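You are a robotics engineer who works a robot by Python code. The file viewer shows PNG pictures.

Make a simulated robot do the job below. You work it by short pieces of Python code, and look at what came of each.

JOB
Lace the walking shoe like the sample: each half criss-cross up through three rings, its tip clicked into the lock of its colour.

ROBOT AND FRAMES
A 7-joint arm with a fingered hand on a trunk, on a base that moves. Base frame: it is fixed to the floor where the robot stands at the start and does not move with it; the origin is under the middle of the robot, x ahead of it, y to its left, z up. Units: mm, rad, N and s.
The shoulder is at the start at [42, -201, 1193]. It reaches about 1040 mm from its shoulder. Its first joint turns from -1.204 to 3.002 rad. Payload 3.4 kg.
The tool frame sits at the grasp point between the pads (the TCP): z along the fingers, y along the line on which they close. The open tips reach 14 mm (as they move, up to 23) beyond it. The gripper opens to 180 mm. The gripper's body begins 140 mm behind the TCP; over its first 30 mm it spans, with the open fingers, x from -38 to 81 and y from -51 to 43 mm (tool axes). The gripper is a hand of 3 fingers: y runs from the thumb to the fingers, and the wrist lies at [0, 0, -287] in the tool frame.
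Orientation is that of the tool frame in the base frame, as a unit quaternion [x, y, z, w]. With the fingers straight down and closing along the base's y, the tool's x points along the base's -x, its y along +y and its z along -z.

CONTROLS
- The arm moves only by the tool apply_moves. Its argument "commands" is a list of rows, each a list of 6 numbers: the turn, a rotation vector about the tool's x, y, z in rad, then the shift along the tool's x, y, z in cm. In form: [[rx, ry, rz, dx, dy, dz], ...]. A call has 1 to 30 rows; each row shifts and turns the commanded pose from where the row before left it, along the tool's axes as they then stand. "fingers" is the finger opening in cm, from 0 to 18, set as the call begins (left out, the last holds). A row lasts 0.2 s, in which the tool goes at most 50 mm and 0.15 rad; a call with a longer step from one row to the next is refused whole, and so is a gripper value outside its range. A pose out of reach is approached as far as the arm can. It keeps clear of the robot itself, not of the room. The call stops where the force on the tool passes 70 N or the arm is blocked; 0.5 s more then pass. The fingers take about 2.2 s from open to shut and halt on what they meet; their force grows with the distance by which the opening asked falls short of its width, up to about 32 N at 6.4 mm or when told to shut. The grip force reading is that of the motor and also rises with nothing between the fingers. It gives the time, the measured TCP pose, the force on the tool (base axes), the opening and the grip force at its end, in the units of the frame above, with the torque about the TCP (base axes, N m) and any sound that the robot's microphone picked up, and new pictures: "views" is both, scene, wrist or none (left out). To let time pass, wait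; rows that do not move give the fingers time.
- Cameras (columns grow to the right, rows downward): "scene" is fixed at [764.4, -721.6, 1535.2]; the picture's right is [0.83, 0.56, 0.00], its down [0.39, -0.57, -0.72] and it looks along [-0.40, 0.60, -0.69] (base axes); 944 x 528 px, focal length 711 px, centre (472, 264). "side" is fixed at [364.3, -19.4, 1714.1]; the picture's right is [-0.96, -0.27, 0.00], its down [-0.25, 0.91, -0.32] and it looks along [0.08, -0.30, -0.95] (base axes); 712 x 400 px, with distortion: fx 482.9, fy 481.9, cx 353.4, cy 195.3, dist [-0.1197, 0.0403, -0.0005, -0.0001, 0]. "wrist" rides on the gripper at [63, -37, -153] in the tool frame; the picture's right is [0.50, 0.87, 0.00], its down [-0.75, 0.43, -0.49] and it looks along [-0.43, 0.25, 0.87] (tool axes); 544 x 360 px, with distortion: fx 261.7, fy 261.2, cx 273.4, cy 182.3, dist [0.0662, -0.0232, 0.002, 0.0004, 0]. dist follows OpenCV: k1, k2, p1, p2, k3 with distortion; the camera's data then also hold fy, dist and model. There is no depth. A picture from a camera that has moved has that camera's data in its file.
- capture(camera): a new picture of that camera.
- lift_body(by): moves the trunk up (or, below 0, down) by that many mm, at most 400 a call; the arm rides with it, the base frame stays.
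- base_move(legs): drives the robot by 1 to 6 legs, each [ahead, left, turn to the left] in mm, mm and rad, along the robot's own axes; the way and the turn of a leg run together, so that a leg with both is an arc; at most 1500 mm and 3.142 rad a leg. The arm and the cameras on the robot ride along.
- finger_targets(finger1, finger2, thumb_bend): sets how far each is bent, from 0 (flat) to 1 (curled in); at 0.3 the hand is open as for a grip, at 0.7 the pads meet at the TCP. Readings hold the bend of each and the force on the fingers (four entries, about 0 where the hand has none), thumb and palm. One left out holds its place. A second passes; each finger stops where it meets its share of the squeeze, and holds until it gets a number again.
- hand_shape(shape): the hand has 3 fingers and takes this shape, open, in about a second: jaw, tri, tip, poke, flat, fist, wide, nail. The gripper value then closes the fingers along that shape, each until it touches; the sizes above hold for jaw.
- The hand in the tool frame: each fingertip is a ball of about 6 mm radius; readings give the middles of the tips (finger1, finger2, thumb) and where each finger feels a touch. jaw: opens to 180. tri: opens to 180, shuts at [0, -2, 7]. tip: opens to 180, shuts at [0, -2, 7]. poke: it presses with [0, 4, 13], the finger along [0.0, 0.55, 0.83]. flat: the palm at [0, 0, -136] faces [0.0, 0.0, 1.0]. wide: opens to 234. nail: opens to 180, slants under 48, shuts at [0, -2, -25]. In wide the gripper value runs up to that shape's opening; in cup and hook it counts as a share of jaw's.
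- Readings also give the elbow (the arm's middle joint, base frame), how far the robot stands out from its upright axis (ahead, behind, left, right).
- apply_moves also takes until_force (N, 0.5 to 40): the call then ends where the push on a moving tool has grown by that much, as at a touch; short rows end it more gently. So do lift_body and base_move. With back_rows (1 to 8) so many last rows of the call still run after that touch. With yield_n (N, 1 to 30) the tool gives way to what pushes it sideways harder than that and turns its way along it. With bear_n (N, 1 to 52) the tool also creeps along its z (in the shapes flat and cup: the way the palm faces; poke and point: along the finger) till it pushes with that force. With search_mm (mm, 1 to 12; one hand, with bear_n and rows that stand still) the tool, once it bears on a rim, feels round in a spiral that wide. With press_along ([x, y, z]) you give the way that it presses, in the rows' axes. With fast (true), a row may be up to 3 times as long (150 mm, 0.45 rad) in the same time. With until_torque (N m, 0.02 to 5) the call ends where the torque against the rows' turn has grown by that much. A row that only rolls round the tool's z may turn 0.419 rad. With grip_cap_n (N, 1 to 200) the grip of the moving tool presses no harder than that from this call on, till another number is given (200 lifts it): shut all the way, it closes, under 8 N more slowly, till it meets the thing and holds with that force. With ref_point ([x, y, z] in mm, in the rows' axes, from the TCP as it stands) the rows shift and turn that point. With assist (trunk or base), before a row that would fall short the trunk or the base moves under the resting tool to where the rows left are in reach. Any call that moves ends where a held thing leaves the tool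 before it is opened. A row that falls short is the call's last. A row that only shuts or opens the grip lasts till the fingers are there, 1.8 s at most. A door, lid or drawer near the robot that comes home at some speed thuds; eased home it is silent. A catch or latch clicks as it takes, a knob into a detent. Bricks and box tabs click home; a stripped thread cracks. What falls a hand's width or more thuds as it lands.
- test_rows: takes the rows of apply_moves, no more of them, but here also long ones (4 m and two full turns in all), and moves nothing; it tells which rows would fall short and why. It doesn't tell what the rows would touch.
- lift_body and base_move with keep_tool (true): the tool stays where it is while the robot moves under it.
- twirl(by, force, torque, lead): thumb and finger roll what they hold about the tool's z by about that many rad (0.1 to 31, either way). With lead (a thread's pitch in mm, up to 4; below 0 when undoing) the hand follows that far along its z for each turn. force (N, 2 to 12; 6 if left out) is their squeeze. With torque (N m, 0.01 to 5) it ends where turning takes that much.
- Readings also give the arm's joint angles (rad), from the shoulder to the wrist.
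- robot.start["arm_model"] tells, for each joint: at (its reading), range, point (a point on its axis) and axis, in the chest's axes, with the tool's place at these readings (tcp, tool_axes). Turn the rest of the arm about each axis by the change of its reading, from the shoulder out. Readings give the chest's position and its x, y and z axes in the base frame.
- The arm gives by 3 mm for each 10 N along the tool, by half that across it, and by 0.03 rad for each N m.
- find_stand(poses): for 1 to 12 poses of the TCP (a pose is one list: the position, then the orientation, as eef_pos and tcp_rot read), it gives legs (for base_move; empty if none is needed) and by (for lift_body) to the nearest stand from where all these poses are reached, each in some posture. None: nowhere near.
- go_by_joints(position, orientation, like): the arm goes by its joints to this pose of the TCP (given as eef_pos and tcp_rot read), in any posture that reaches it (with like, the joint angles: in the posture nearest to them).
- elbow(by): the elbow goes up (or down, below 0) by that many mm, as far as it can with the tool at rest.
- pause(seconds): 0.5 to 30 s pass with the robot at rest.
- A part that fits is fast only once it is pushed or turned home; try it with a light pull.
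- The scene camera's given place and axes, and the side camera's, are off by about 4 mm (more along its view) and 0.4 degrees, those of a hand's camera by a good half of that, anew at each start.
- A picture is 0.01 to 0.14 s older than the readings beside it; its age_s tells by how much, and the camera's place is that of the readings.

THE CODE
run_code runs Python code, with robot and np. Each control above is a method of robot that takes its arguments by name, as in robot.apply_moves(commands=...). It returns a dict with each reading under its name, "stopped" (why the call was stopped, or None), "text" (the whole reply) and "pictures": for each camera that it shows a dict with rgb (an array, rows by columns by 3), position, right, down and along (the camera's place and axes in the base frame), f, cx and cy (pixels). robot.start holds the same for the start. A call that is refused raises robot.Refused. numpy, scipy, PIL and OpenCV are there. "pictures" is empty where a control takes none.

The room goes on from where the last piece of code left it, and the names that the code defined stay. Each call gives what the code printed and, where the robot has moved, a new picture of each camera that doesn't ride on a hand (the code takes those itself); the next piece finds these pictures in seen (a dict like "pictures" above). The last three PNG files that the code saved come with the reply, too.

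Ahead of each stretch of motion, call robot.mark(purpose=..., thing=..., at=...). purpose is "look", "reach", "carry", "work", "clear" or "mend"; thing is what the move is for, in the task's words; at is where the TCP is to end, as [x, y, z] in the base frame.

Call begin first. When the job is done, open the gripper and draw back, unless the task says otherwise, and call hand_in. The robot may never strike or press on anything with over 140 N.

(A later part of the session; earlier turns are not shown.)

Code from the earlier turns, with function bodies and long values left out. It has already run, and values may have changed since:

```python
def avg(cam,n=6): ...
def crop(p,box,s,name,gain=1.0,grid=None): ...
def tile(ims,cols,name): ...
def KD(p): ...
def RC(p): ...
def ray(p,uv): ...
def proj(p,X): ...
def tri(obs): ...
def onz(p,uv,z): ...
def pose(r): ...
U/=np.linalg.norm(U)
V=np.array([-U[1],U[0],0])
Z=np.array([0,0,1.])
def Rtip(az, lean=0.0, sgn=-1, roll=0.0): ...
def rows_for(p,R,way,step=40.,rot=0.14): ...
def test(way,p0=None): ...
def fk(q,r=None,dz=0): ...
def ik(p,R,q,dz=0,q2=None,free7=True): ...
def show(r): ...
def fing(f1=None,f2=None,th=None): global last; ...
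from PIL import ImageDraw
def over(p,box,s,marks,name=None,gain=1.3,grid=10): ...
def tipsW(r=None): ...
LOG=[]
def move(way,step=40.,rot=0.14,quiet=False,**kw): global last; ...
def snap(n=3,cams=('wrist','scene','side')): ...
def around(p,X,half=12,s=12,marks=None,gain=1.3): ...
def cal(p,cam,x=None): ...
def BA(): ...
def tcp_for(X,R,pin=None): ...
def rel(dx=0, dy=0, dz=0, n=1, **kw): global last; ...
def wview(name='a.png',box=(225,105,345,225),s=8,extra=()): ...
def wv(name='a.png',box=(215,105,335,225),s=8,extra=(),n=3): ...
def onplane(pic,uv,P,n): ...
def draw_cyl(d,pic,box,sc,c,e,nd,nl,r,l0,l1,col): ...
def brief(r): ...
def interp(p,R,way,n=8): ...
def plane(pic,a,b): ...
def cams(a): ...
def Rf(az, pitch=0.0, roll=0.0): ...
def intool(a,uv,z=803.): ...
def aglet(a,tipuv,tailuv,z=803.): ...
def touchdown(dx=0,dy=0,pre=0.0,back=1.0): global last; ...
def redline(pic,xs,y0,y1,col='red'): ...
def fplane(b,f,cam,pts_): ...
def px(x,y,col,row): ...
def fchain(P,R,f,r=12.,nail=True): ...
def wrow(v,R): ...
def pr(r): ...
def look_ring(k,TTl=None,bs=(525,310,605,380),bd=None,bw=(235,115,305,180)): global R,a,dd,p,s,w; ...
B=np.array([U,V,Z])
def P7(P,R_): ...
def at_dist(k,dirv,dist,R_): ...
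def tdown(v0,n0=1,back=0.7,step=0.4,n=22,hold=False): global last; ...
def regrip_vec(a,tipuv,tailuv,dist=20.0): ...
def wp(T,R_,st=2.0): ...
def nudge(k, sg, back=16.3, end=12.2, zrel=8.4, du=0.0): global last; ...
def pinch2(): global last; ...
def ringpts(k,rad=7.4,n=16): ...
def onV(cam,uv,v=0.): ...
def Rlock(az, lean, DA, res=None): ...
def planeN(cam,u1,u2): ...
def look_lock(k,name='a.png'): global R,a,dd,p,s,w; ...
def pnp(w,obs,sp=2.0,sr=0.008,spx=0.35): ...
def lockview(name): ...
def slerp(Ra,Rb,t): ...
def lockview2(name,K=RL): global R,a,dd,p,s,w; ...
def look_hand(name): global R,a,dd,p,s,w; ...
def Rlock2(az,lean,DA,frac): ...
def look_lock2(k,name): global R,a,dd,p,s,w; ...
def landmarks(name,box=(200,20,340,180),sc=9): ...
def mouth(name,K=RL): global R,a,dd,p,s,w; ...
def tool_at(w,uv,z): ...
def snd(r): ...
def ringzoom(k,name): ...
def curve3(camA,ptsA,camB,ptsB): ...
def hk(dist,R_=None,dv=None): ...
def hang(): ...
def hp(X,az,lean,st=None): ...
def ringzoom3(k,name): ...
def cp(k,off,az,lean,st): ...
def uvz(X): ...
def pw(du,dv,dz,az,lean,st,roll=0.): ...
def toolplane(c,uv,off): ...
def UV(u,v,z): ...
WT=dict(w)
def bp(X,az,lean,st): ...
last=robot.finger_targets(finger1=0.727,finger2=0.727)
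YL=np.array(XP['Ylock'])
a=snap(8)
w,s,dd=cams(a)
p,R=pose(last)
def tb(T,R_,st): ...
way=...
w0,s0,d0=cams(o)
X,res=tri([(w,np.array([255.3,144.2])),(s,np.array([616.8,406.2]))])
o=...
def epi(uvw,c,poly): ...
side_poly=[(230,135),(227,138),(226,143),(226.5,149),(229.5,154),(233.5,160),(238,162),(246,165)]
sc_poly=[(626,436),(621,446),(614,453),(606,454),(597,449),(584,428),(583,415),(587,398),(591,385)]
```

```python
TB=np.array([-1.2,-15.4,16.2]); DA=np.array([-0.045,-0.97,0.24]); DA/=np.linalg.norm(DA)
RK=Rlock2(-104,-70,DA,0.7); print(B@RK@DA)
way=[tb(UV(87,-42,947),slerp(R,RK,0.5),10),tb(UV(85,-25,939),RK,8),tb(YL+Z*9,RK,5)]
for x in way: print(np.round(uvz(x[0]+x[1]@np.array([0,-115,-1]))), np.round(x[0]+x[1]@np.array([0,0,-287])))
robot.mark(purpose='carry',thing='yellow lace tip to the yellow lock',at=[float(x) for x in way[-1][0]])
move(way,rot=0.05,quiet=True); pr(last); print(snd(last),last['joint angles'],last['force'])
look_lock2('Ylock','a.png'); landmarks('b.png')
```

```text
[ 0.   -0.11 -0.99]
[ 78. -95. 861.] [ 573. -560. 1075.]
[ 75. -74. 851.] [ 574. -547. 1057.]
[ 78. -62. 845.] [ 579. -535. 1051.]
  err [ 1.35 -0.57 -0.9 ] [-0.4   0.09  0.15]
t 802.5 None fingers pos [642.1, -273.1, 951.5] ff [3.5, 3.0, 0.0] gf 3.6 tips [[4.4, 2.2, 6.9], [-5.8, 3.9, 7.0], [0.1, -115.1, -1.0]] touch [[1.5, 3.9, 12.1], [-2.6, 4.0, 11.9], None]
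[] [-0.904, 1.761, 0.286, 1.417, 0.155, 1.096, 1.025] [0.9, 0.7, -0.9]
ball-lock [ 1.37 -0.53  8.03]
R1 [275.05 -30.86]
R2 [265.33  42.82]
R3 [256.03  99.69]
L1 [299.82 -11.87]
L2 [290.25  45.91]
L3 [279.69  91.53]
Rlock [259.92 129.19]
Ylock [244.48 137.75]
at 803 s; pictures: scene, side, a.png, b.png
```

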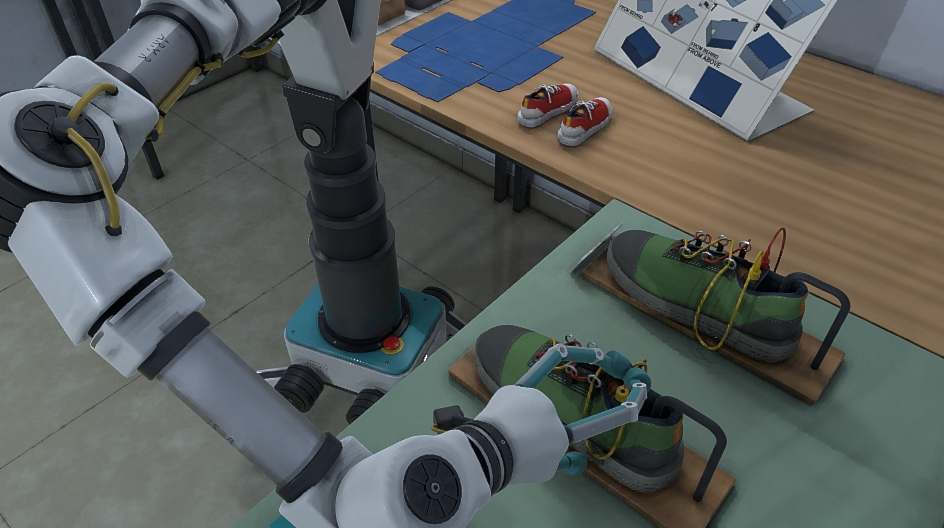

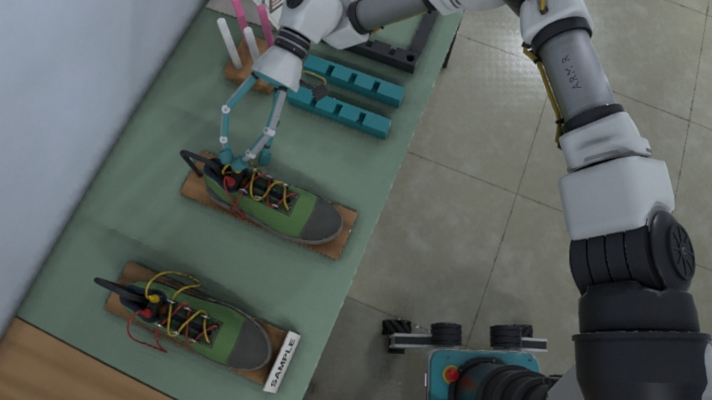

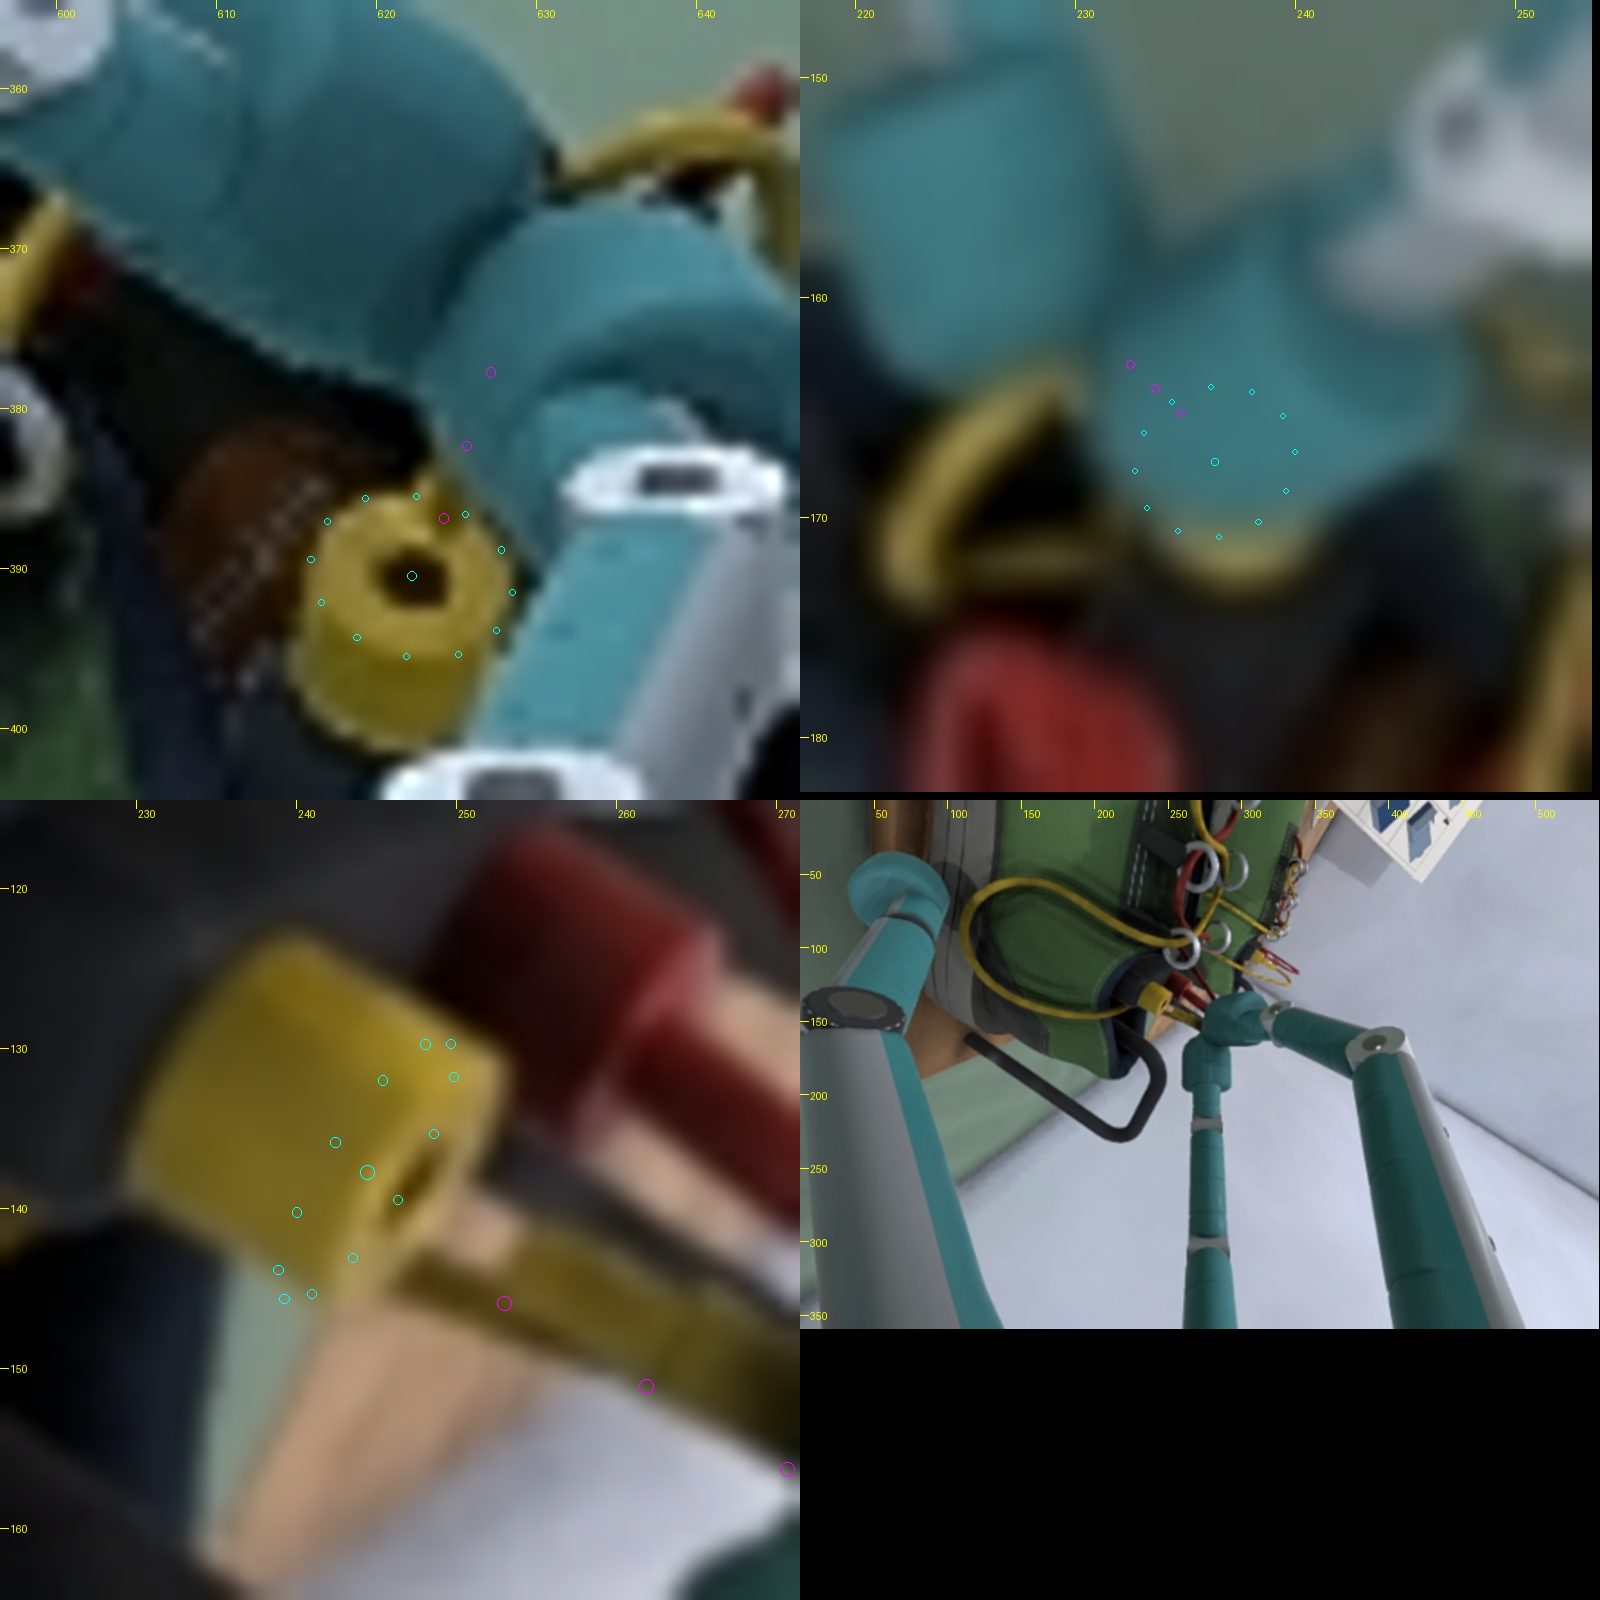

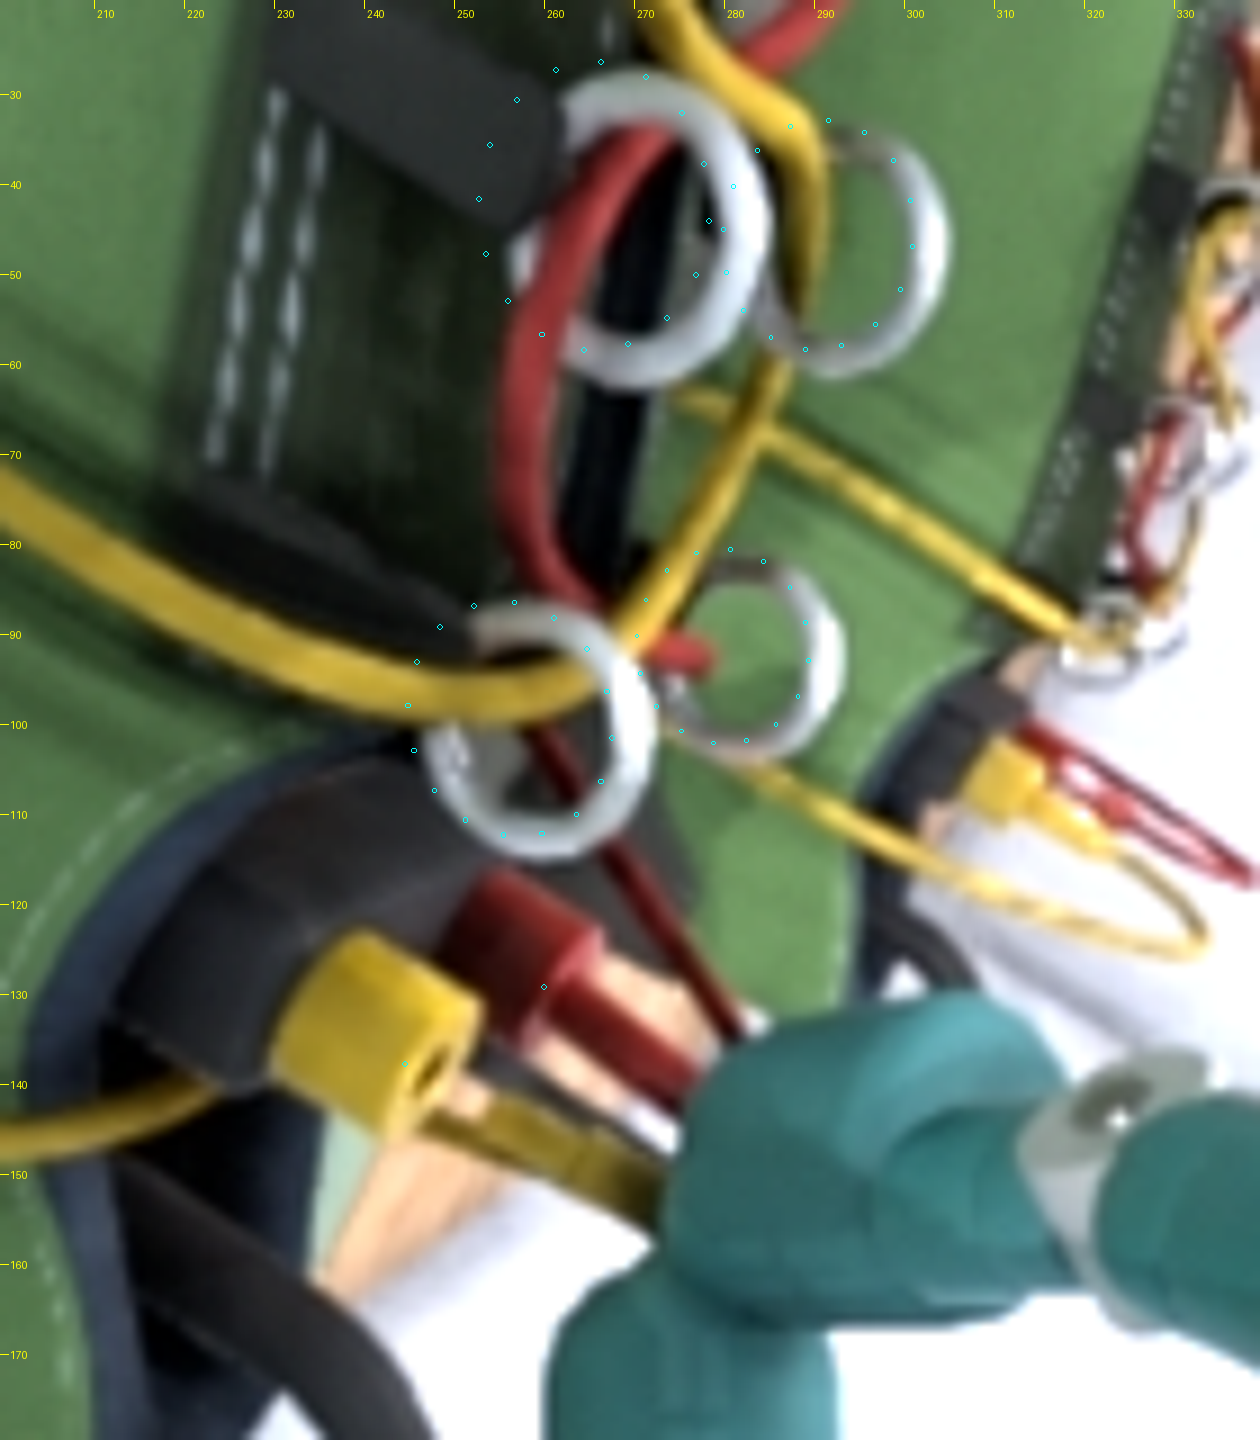

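```python
c,fx=pnp(w,{'R2':(270.2,45),'R3':(259.4,100.5),'L2':(293,47.4),'L3':(282.2,92.6),'Ylock':(247.1,138.2),'Rlock':(262.3,129.5)})
Rc=np.array([c[k] for k in ('right','down','along')]).T@np.array([WT[k] for k in ('right','down','along')])
Pt=c['position']-Rc@WT['position']; print('tcp by pnp',B@(Pt-YL),'read',B@(p-YL))
print('ball by pnp+TB',B@(Pt+Rc@TB-YL))
X,res=tri([(c,np.array([255.3,144.2])),(s,np.array([623.9,386.2]))]); print('ball tri',B@(X-YL),res, Rc.T@(X-Pt))
X,res=tri([(c,np.array([247.1,138.2])),(s,np.array([622.3,390.5]))]); print('hole tri',B@(X-YL),res)
P_a=p.copy(); mouth('a.png',YL)
```

```text
shift [-0.07 -2.41 -2.27] rot [ 0.04 -0.52  0.17] res [-0.5 -0.2  0.2  0.2  0.3  0.2  0.  -0.1  0.2 -0.1 -0.1  0.1]
tcp by pnp [-1.23 -9.43 26.99] read [ -0.35 -10.21  28.14]
ball by pnp+TB [0.67 0.26 6.9 ]
ball tri [0.53 0.52 7.  ] [array([ 0.32, -0.13]), array([0.05, 0.23])] [ -1.03 -15.22  16.4 ]
hole tri [ 0.1   0.02 -0.05] [array([ 0.09, -0.04]), array([0.01, 0.07])]
moved [0. 0. 0.]
at 803 s; pictures: a.png
```

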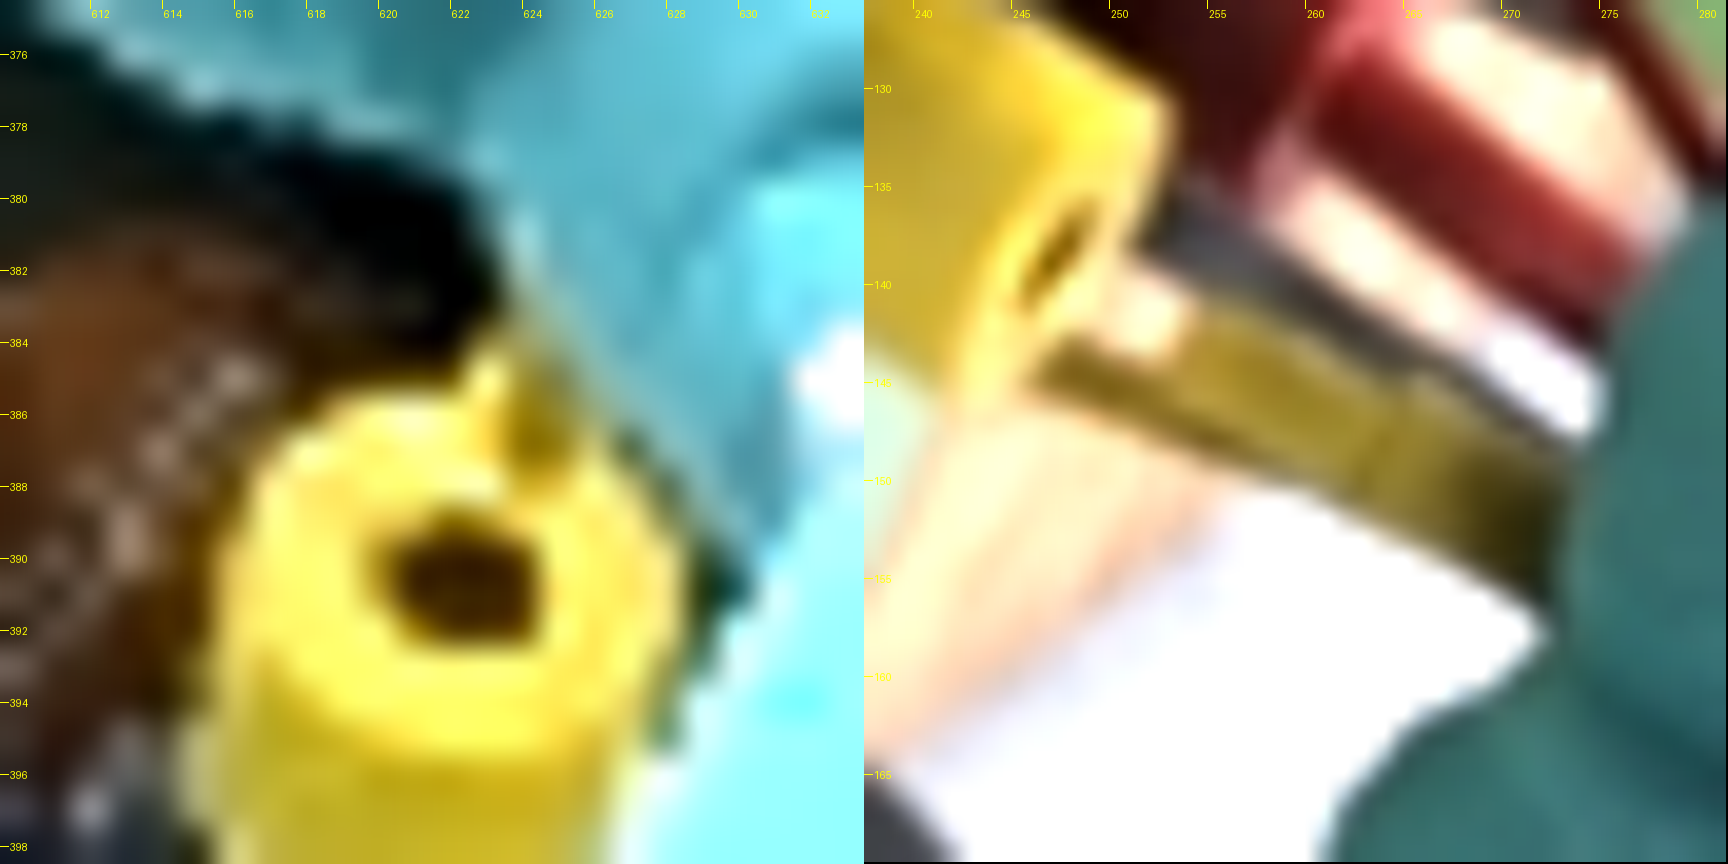

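```python
robot.mark(purpose='work',thing='yellow lace tip into the yellow lock',at=[float(x) for x in p-Z*11])
last=robot.apply_moves(commands=[wrow(-U*0.25-V*0.15-Z*1.9,R)]*2); pr(last)
mouth('a.png',YL); landmarks('b.png',(235,20,315,160),9)
```

```text
t 803.4 None fingers pos [640.8, -273.2, 947.4] ff [3.5, 3.0, 0.0] gf 3.2 tips [[4.4, 2.2, 6.9], [-5.8, 3.9, 7.0], [0.1, -115.1, -1.0]] touch [[1.7, 4.2, 12.6], [-2.7, 3.8, 11.6], None]
moved [-1.28 -0.26 -4.1 ]
R1 [278.08 -29.02]
R2 [268.03  44.27]
R3 [258.48 100.81]
L1 [302.02 -10.67]
L2 [292.25  46.89]
L3 [281.54  92.31]
Rlock [261.73 129.86]
Ylock [246.62 138.57]
at 803 s; pictures: scene, side, a.png, b.png
```

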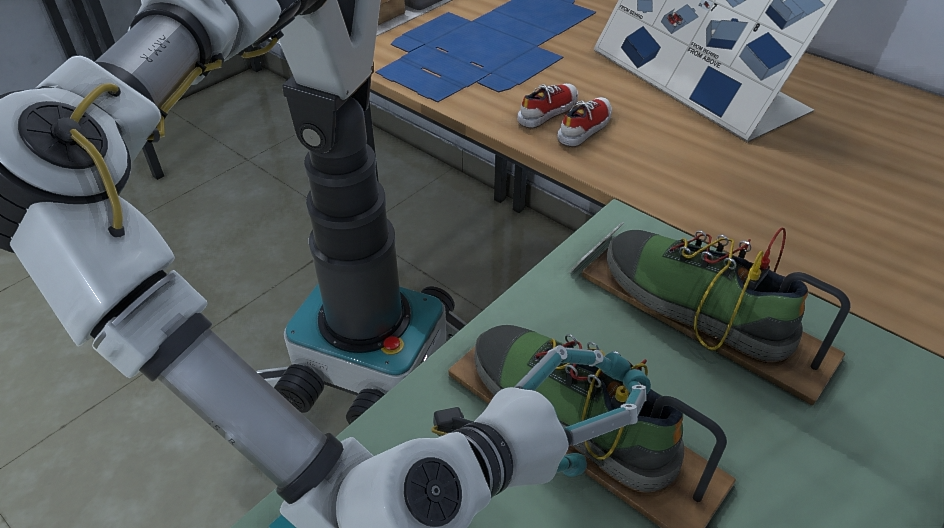

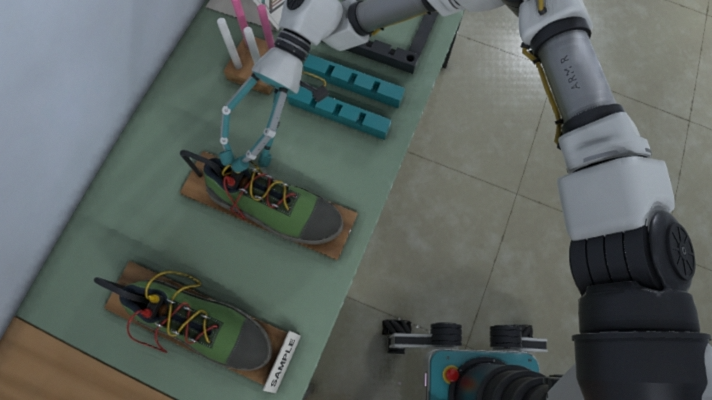

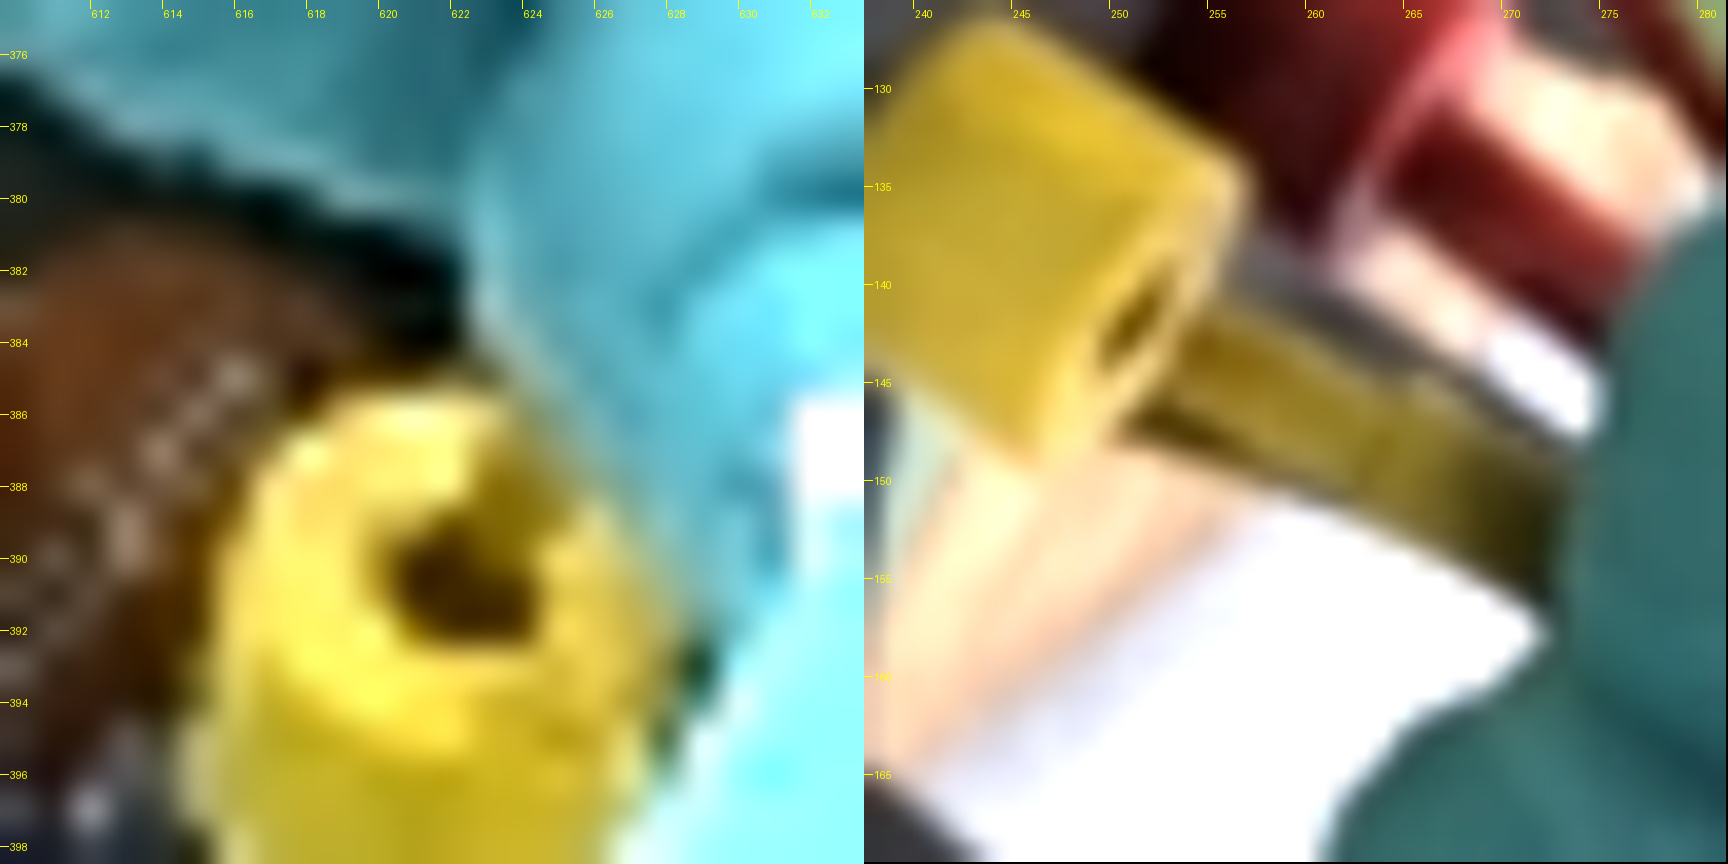

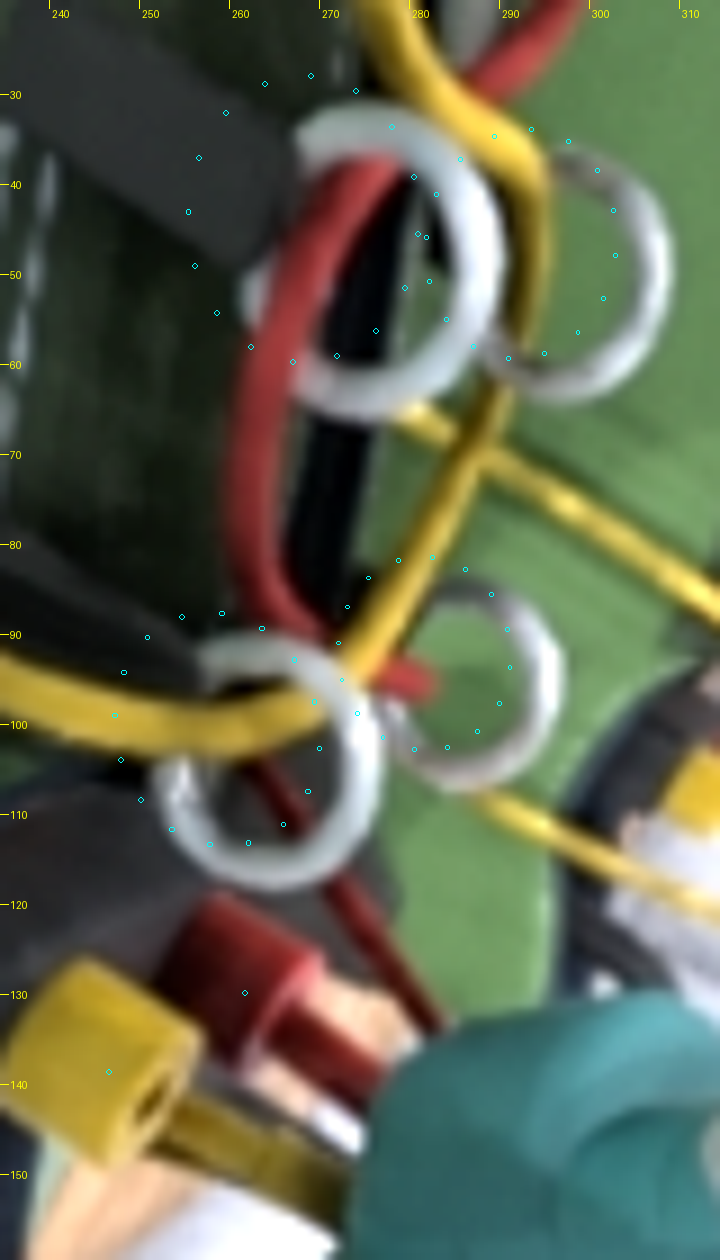

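```python
P_a=p.copy()
rows=[wrow(-V*0.5-Z*0.5,R)]+[wrow(-Z*0.5-V*0.03,R)]*13
last=robot.apply_moves(commands=rows,until_force=2.0); pr(last); print(last['force'],snd(last))
mouth('a.png',YL)
```

```text
t 806.1 stopped in row 11: the force on the tool changed by as much as was asked; the commanded pose now lies on the row's line, as far along as the tool got fingers pos [639.4, -274.4, 944.7] ff [3.7, 3.1, 0.1] gf 3.0 tips [[5.6, 3.6, 8.3], [-4.2, 3.2, 7.0], [0.1, -115.1, -1.0]] touch [[2.0, 4.9, 13.3], [-1.0, 5.7, 12.2], None]
[0.8, 0.0, 0.8] []
moved [-1.24 -1.36 -2.7 ]
at 806 s; pictures: scene, side, a.png
```

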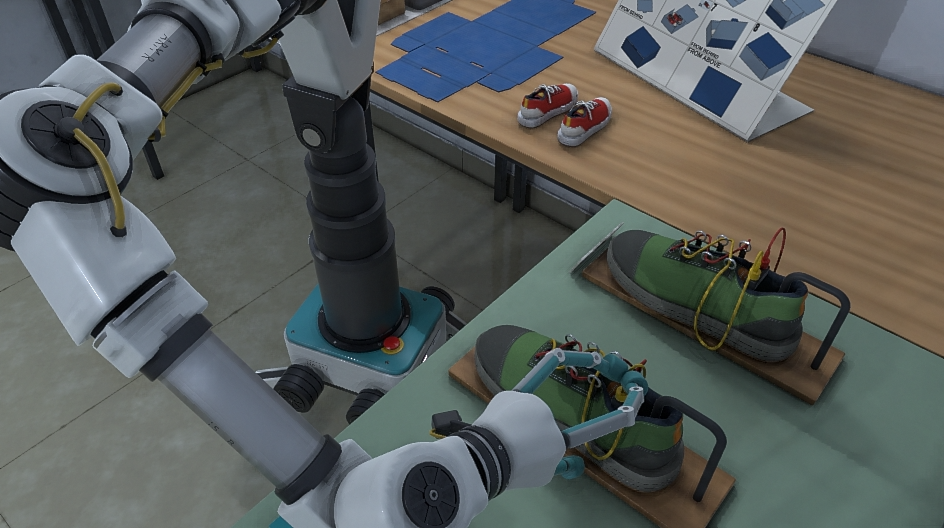

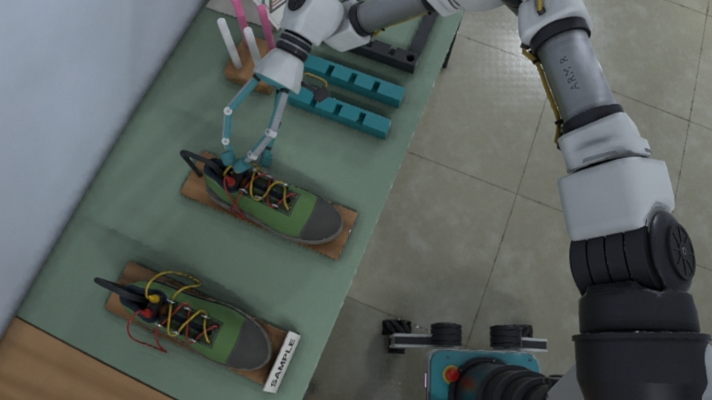

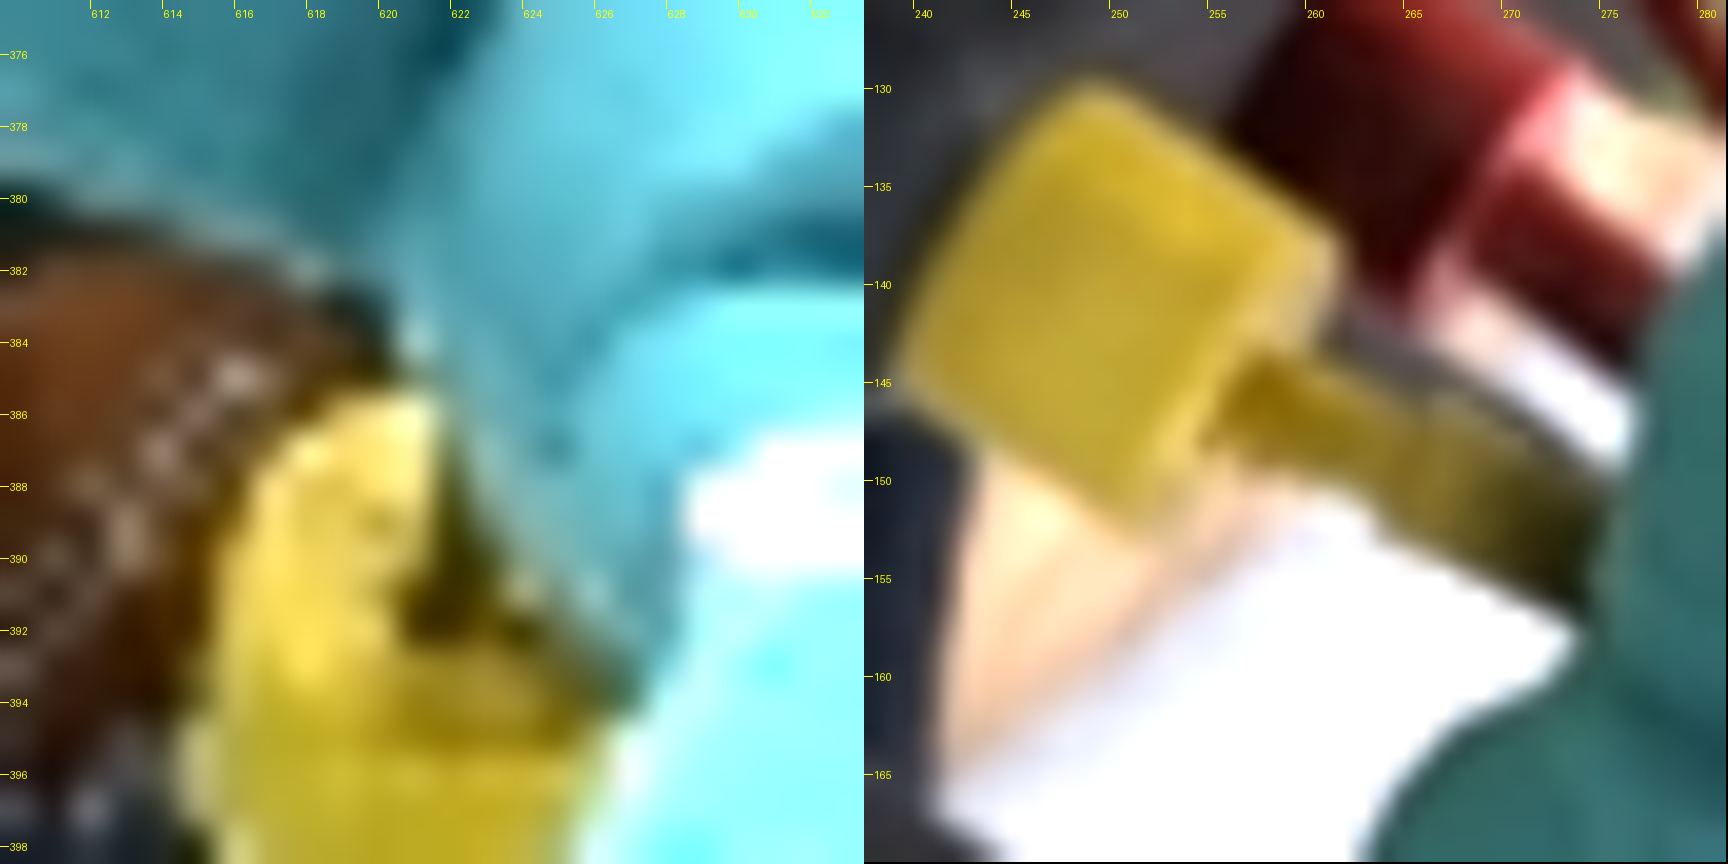

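```python
ims=[]
for i in (174,175,176,179,181,183,184,len(LOG)-1):
    im=crop(LOG[i]['wrist'],(238,126,286,168),9.5,None,2.0,5); ImageDraw.Draw(im).text((100,380),str(i)+' '+str(LOG[i]['r']['force']),fill=(255,0,255)); ims.append(im)
tile(ims,4,'a.png'); landmarks('b.png',(235,20,325,160),9)
```

```text
R1 [289.58 -16.16]
R2 [278.38  53.97]
R3 [267.93 108.39]
L1 [310.66  -0.79]
L2 [300.22  54.78]
L3 [288.99  98.79]
Rlock [269.07 135.42]
Ylock [255.04 144.56]
at 806 s; pictures: a.png, b.png
```

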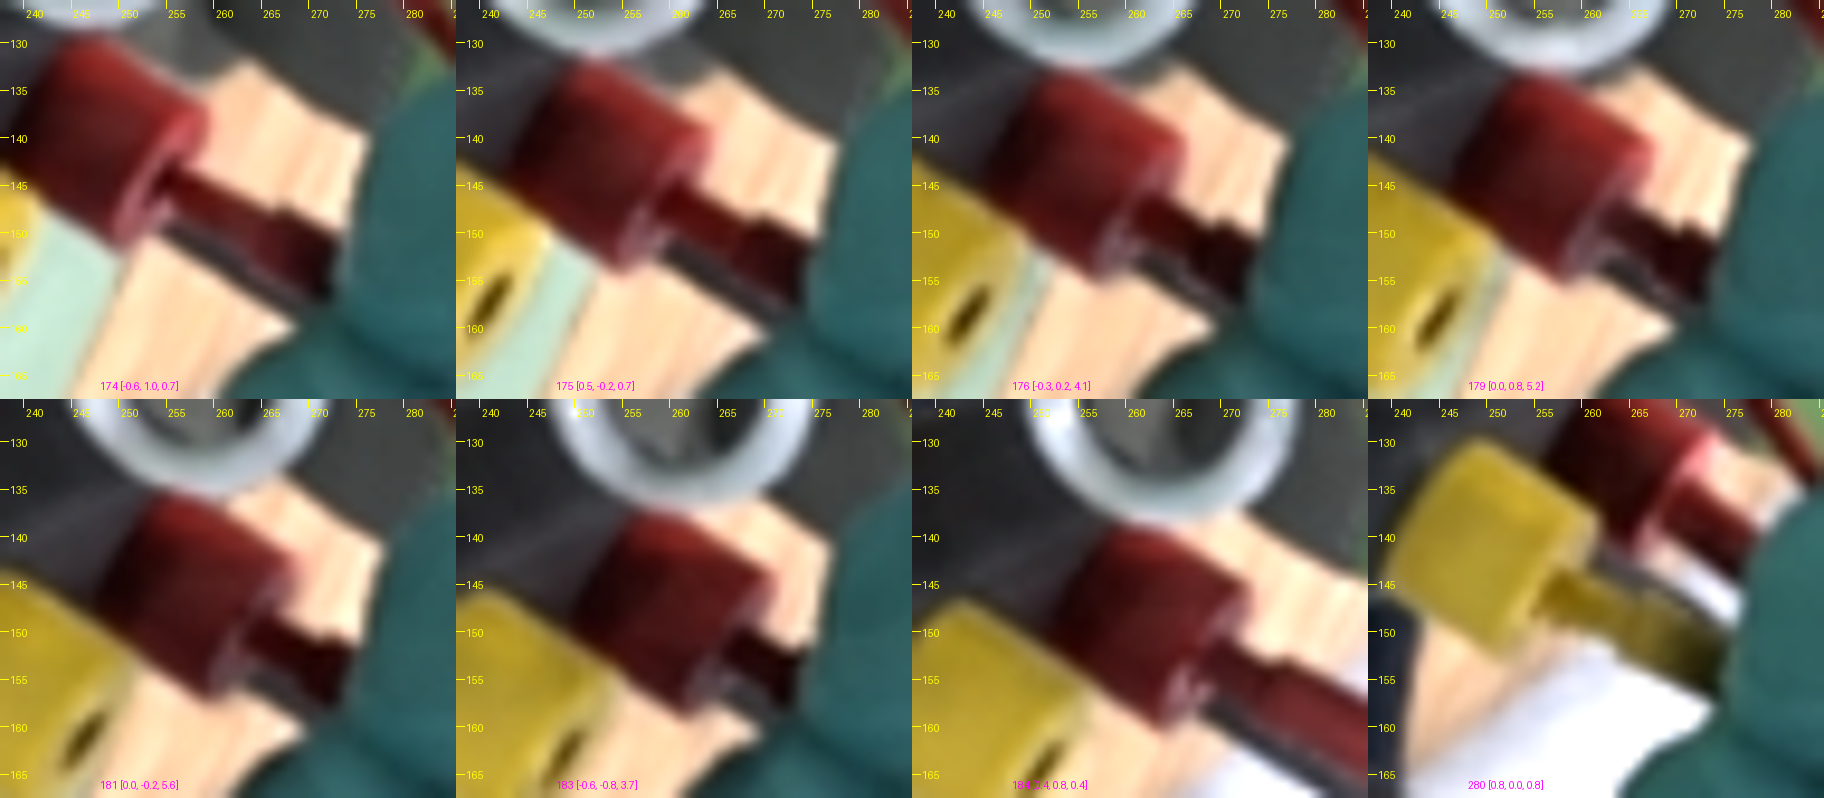

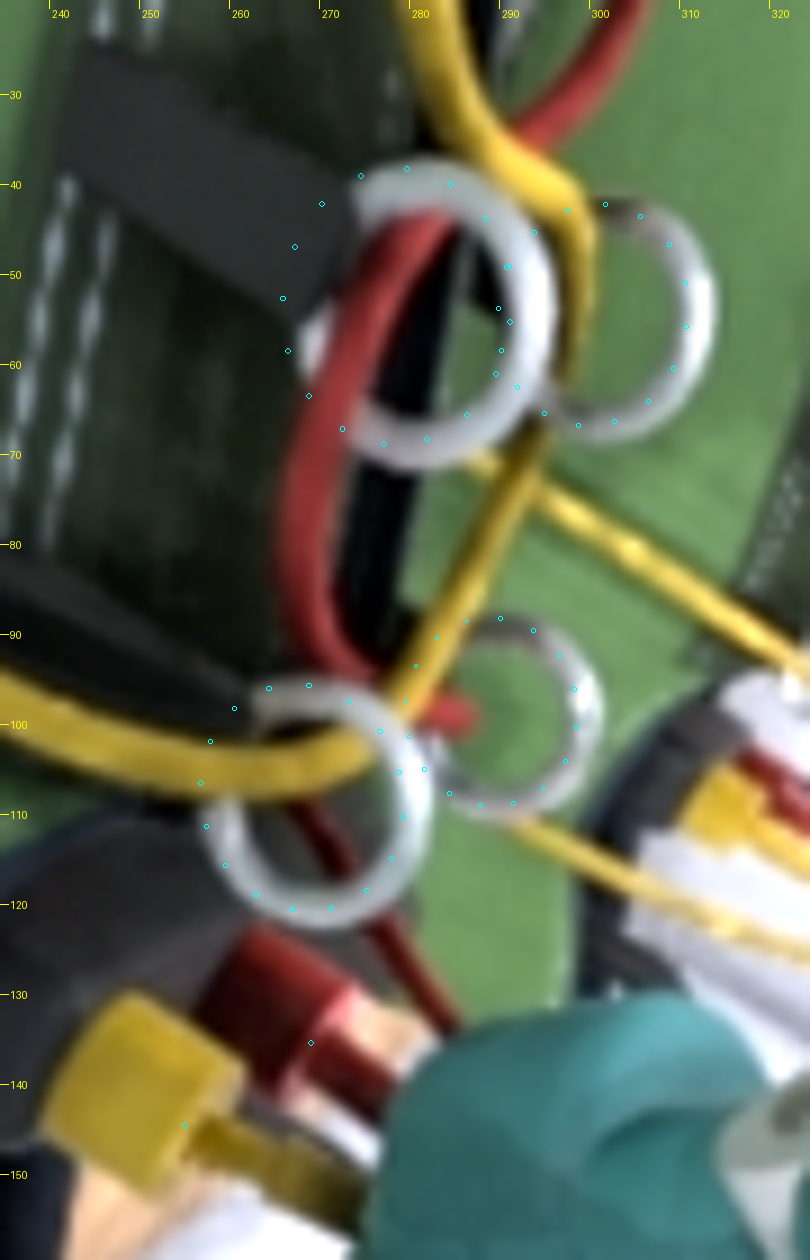

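```python
def handpnp(obs):
    c,fx=pnp(w,obs)
    Rc=np.array([c[k] for k in ('right','down','along')]).T@np.array([WT[k] for k in ('right','down','along')])
    Pt=c['position']-Rc@WT['position']; print('tcp by pnp',B@(Pt-YL),'read',B@(p-YL)); return c,Pt,Rc
c,Pt,Rc=handpnp({'R2':(281.6,54.4),'R3':(269.6,108.6),'L2':(302.2,55.2),'L3':(290.5,99.1),'Ylock':(256.2,145.3),'Rlock':(270.2,135.5)})
print('ball (unmoved in hand)',B@(Pt+Rc@TB-YL),'pinch',B@(Pt+Rc@np.array([0.4,5,12.3])-YL))
```

```text
shift [ 0.62  0.11 -1.98] rot [ 0.01 -0.52  0.16] res [-0.5 -0.1  0.3  0.2  0.1 -0.   0.   0.1  0.1 -0.4 -0.   0.2]
tcp by pnp [ -2.37 -10.64  19.45] read [ -2.87 -11.83  21.34]
ball (unmoved in hand) [-0.45 -0.95 -0.63] pinch [-1.2   2.58 19.88]
at 806 s; pictures: none, as the robot has not moved
```

```python
P_a=p.copy()
last=robot.apply_moves(commands=[wrow(U*0.9-V*0.6-Z*0.2,R)],grip_cap_n=8); pr(last); print(last['force'])
last=robot.finger_targets(finger1=0.733,finger2=0.733); pr(last); print(last['force'])
mouth('a.png',YL)
```

```text
t 806.8 None fingers pos [641.7, -274.1, 943.3] ff [3.7, 2.8, 0.0] gf 3.8 tips [[4.8, 3.3, 6.4], [-4.2, 3.2, 7.0], [0.1, -115.1, -1.0]] touch [[2.5, 4.2, 13.0], [-0.4, 4.9, 12.2], None]
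[0.0, -0.3, 1.1]
t 807.7 None fingers pos [642.2, -274.5, 944.6] ff [4.6, 4.1, 0.0] gf 4.2 tips [[5.7, 0.8, 7.3], [-5.0, 1.1, 7.5], [0.1, -115.1, -1.0]] touch [[2.5, 2.7, 13.2], [-2.0, 3.1, 12.9], None]
[-0.6, 0.1, 2.9]
moved [ 2.79  0.24 -0.1 ]
at 808 s; pictures: scene, side, a.png
```

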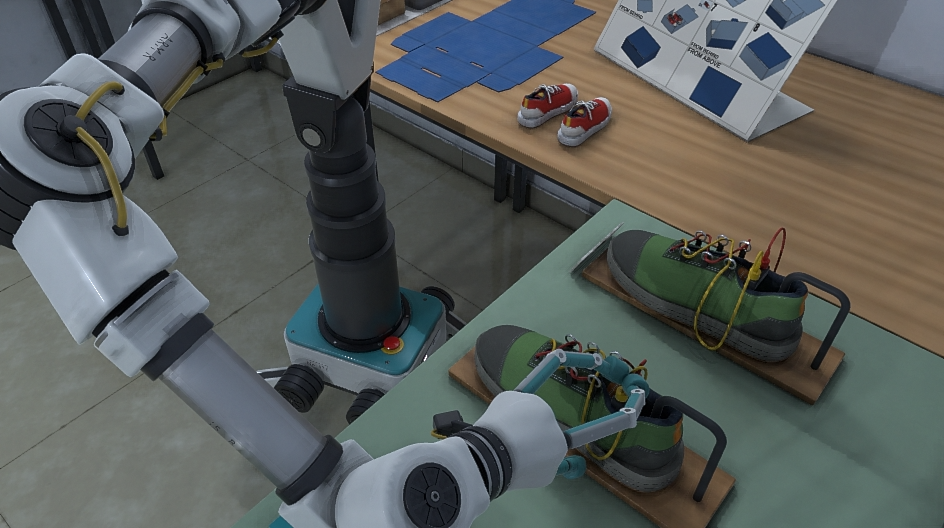

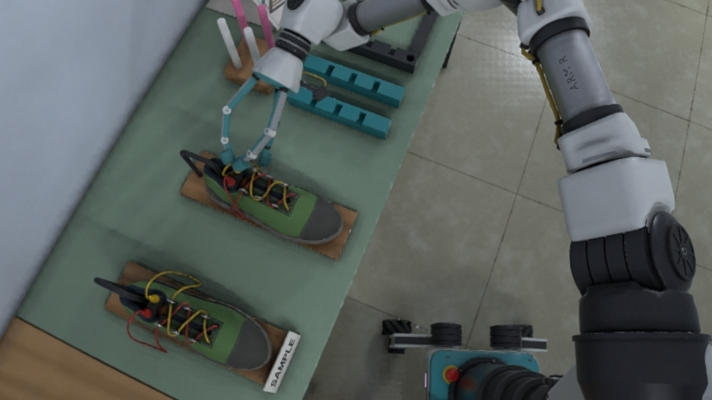

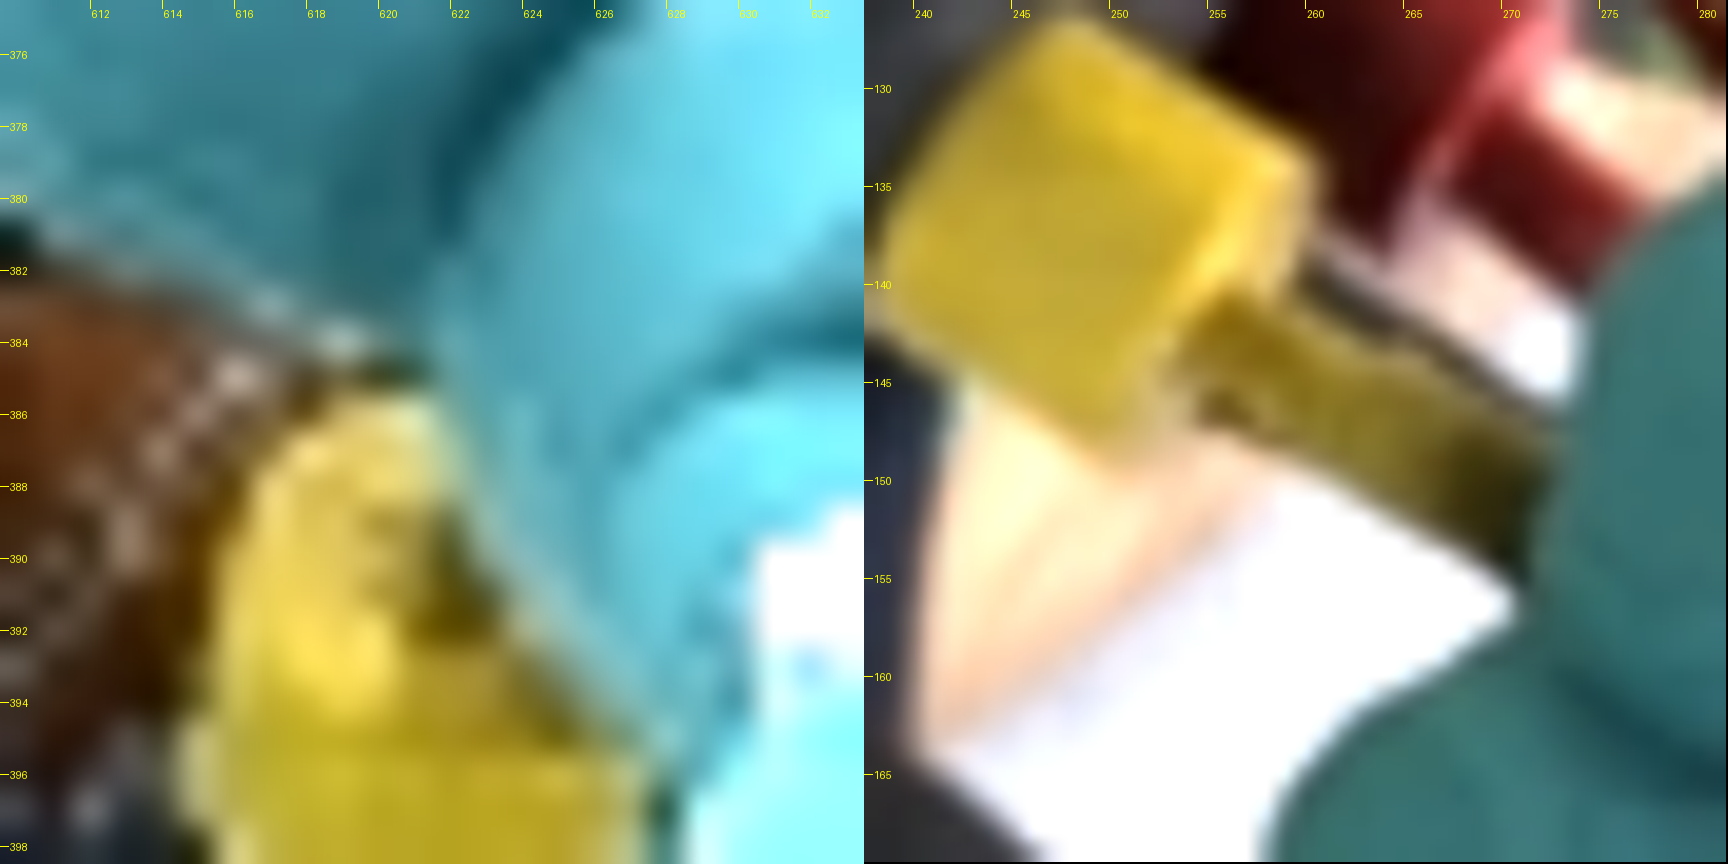

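```python
P_a=p.copy()
last=robot.apply_moves(commands=[wrow(-Z*0.35,R)]*8,until_force=2.8); pr(last); print(last['force'],snd(last))
mouth('a.png',YL)
```

```text
t 809.7 None fingers pos [641.8, -274.7, 942.7] ff [5.0, 4.7, 0.1] gf 4.7 tips [[3.7, 2.3, 7.3], [-5.6, 2.2, 6.8], [0.1, -115.1, -1.0]] touch [[2.2, 3.8, 12.7], [-1.7, 4.5, 12.1], None]
[1.3, 1.0, 4.1] []
moved [-0.37 -0.25 -1.9 ]
at 810 s; pictures: scene, side, a.png
```

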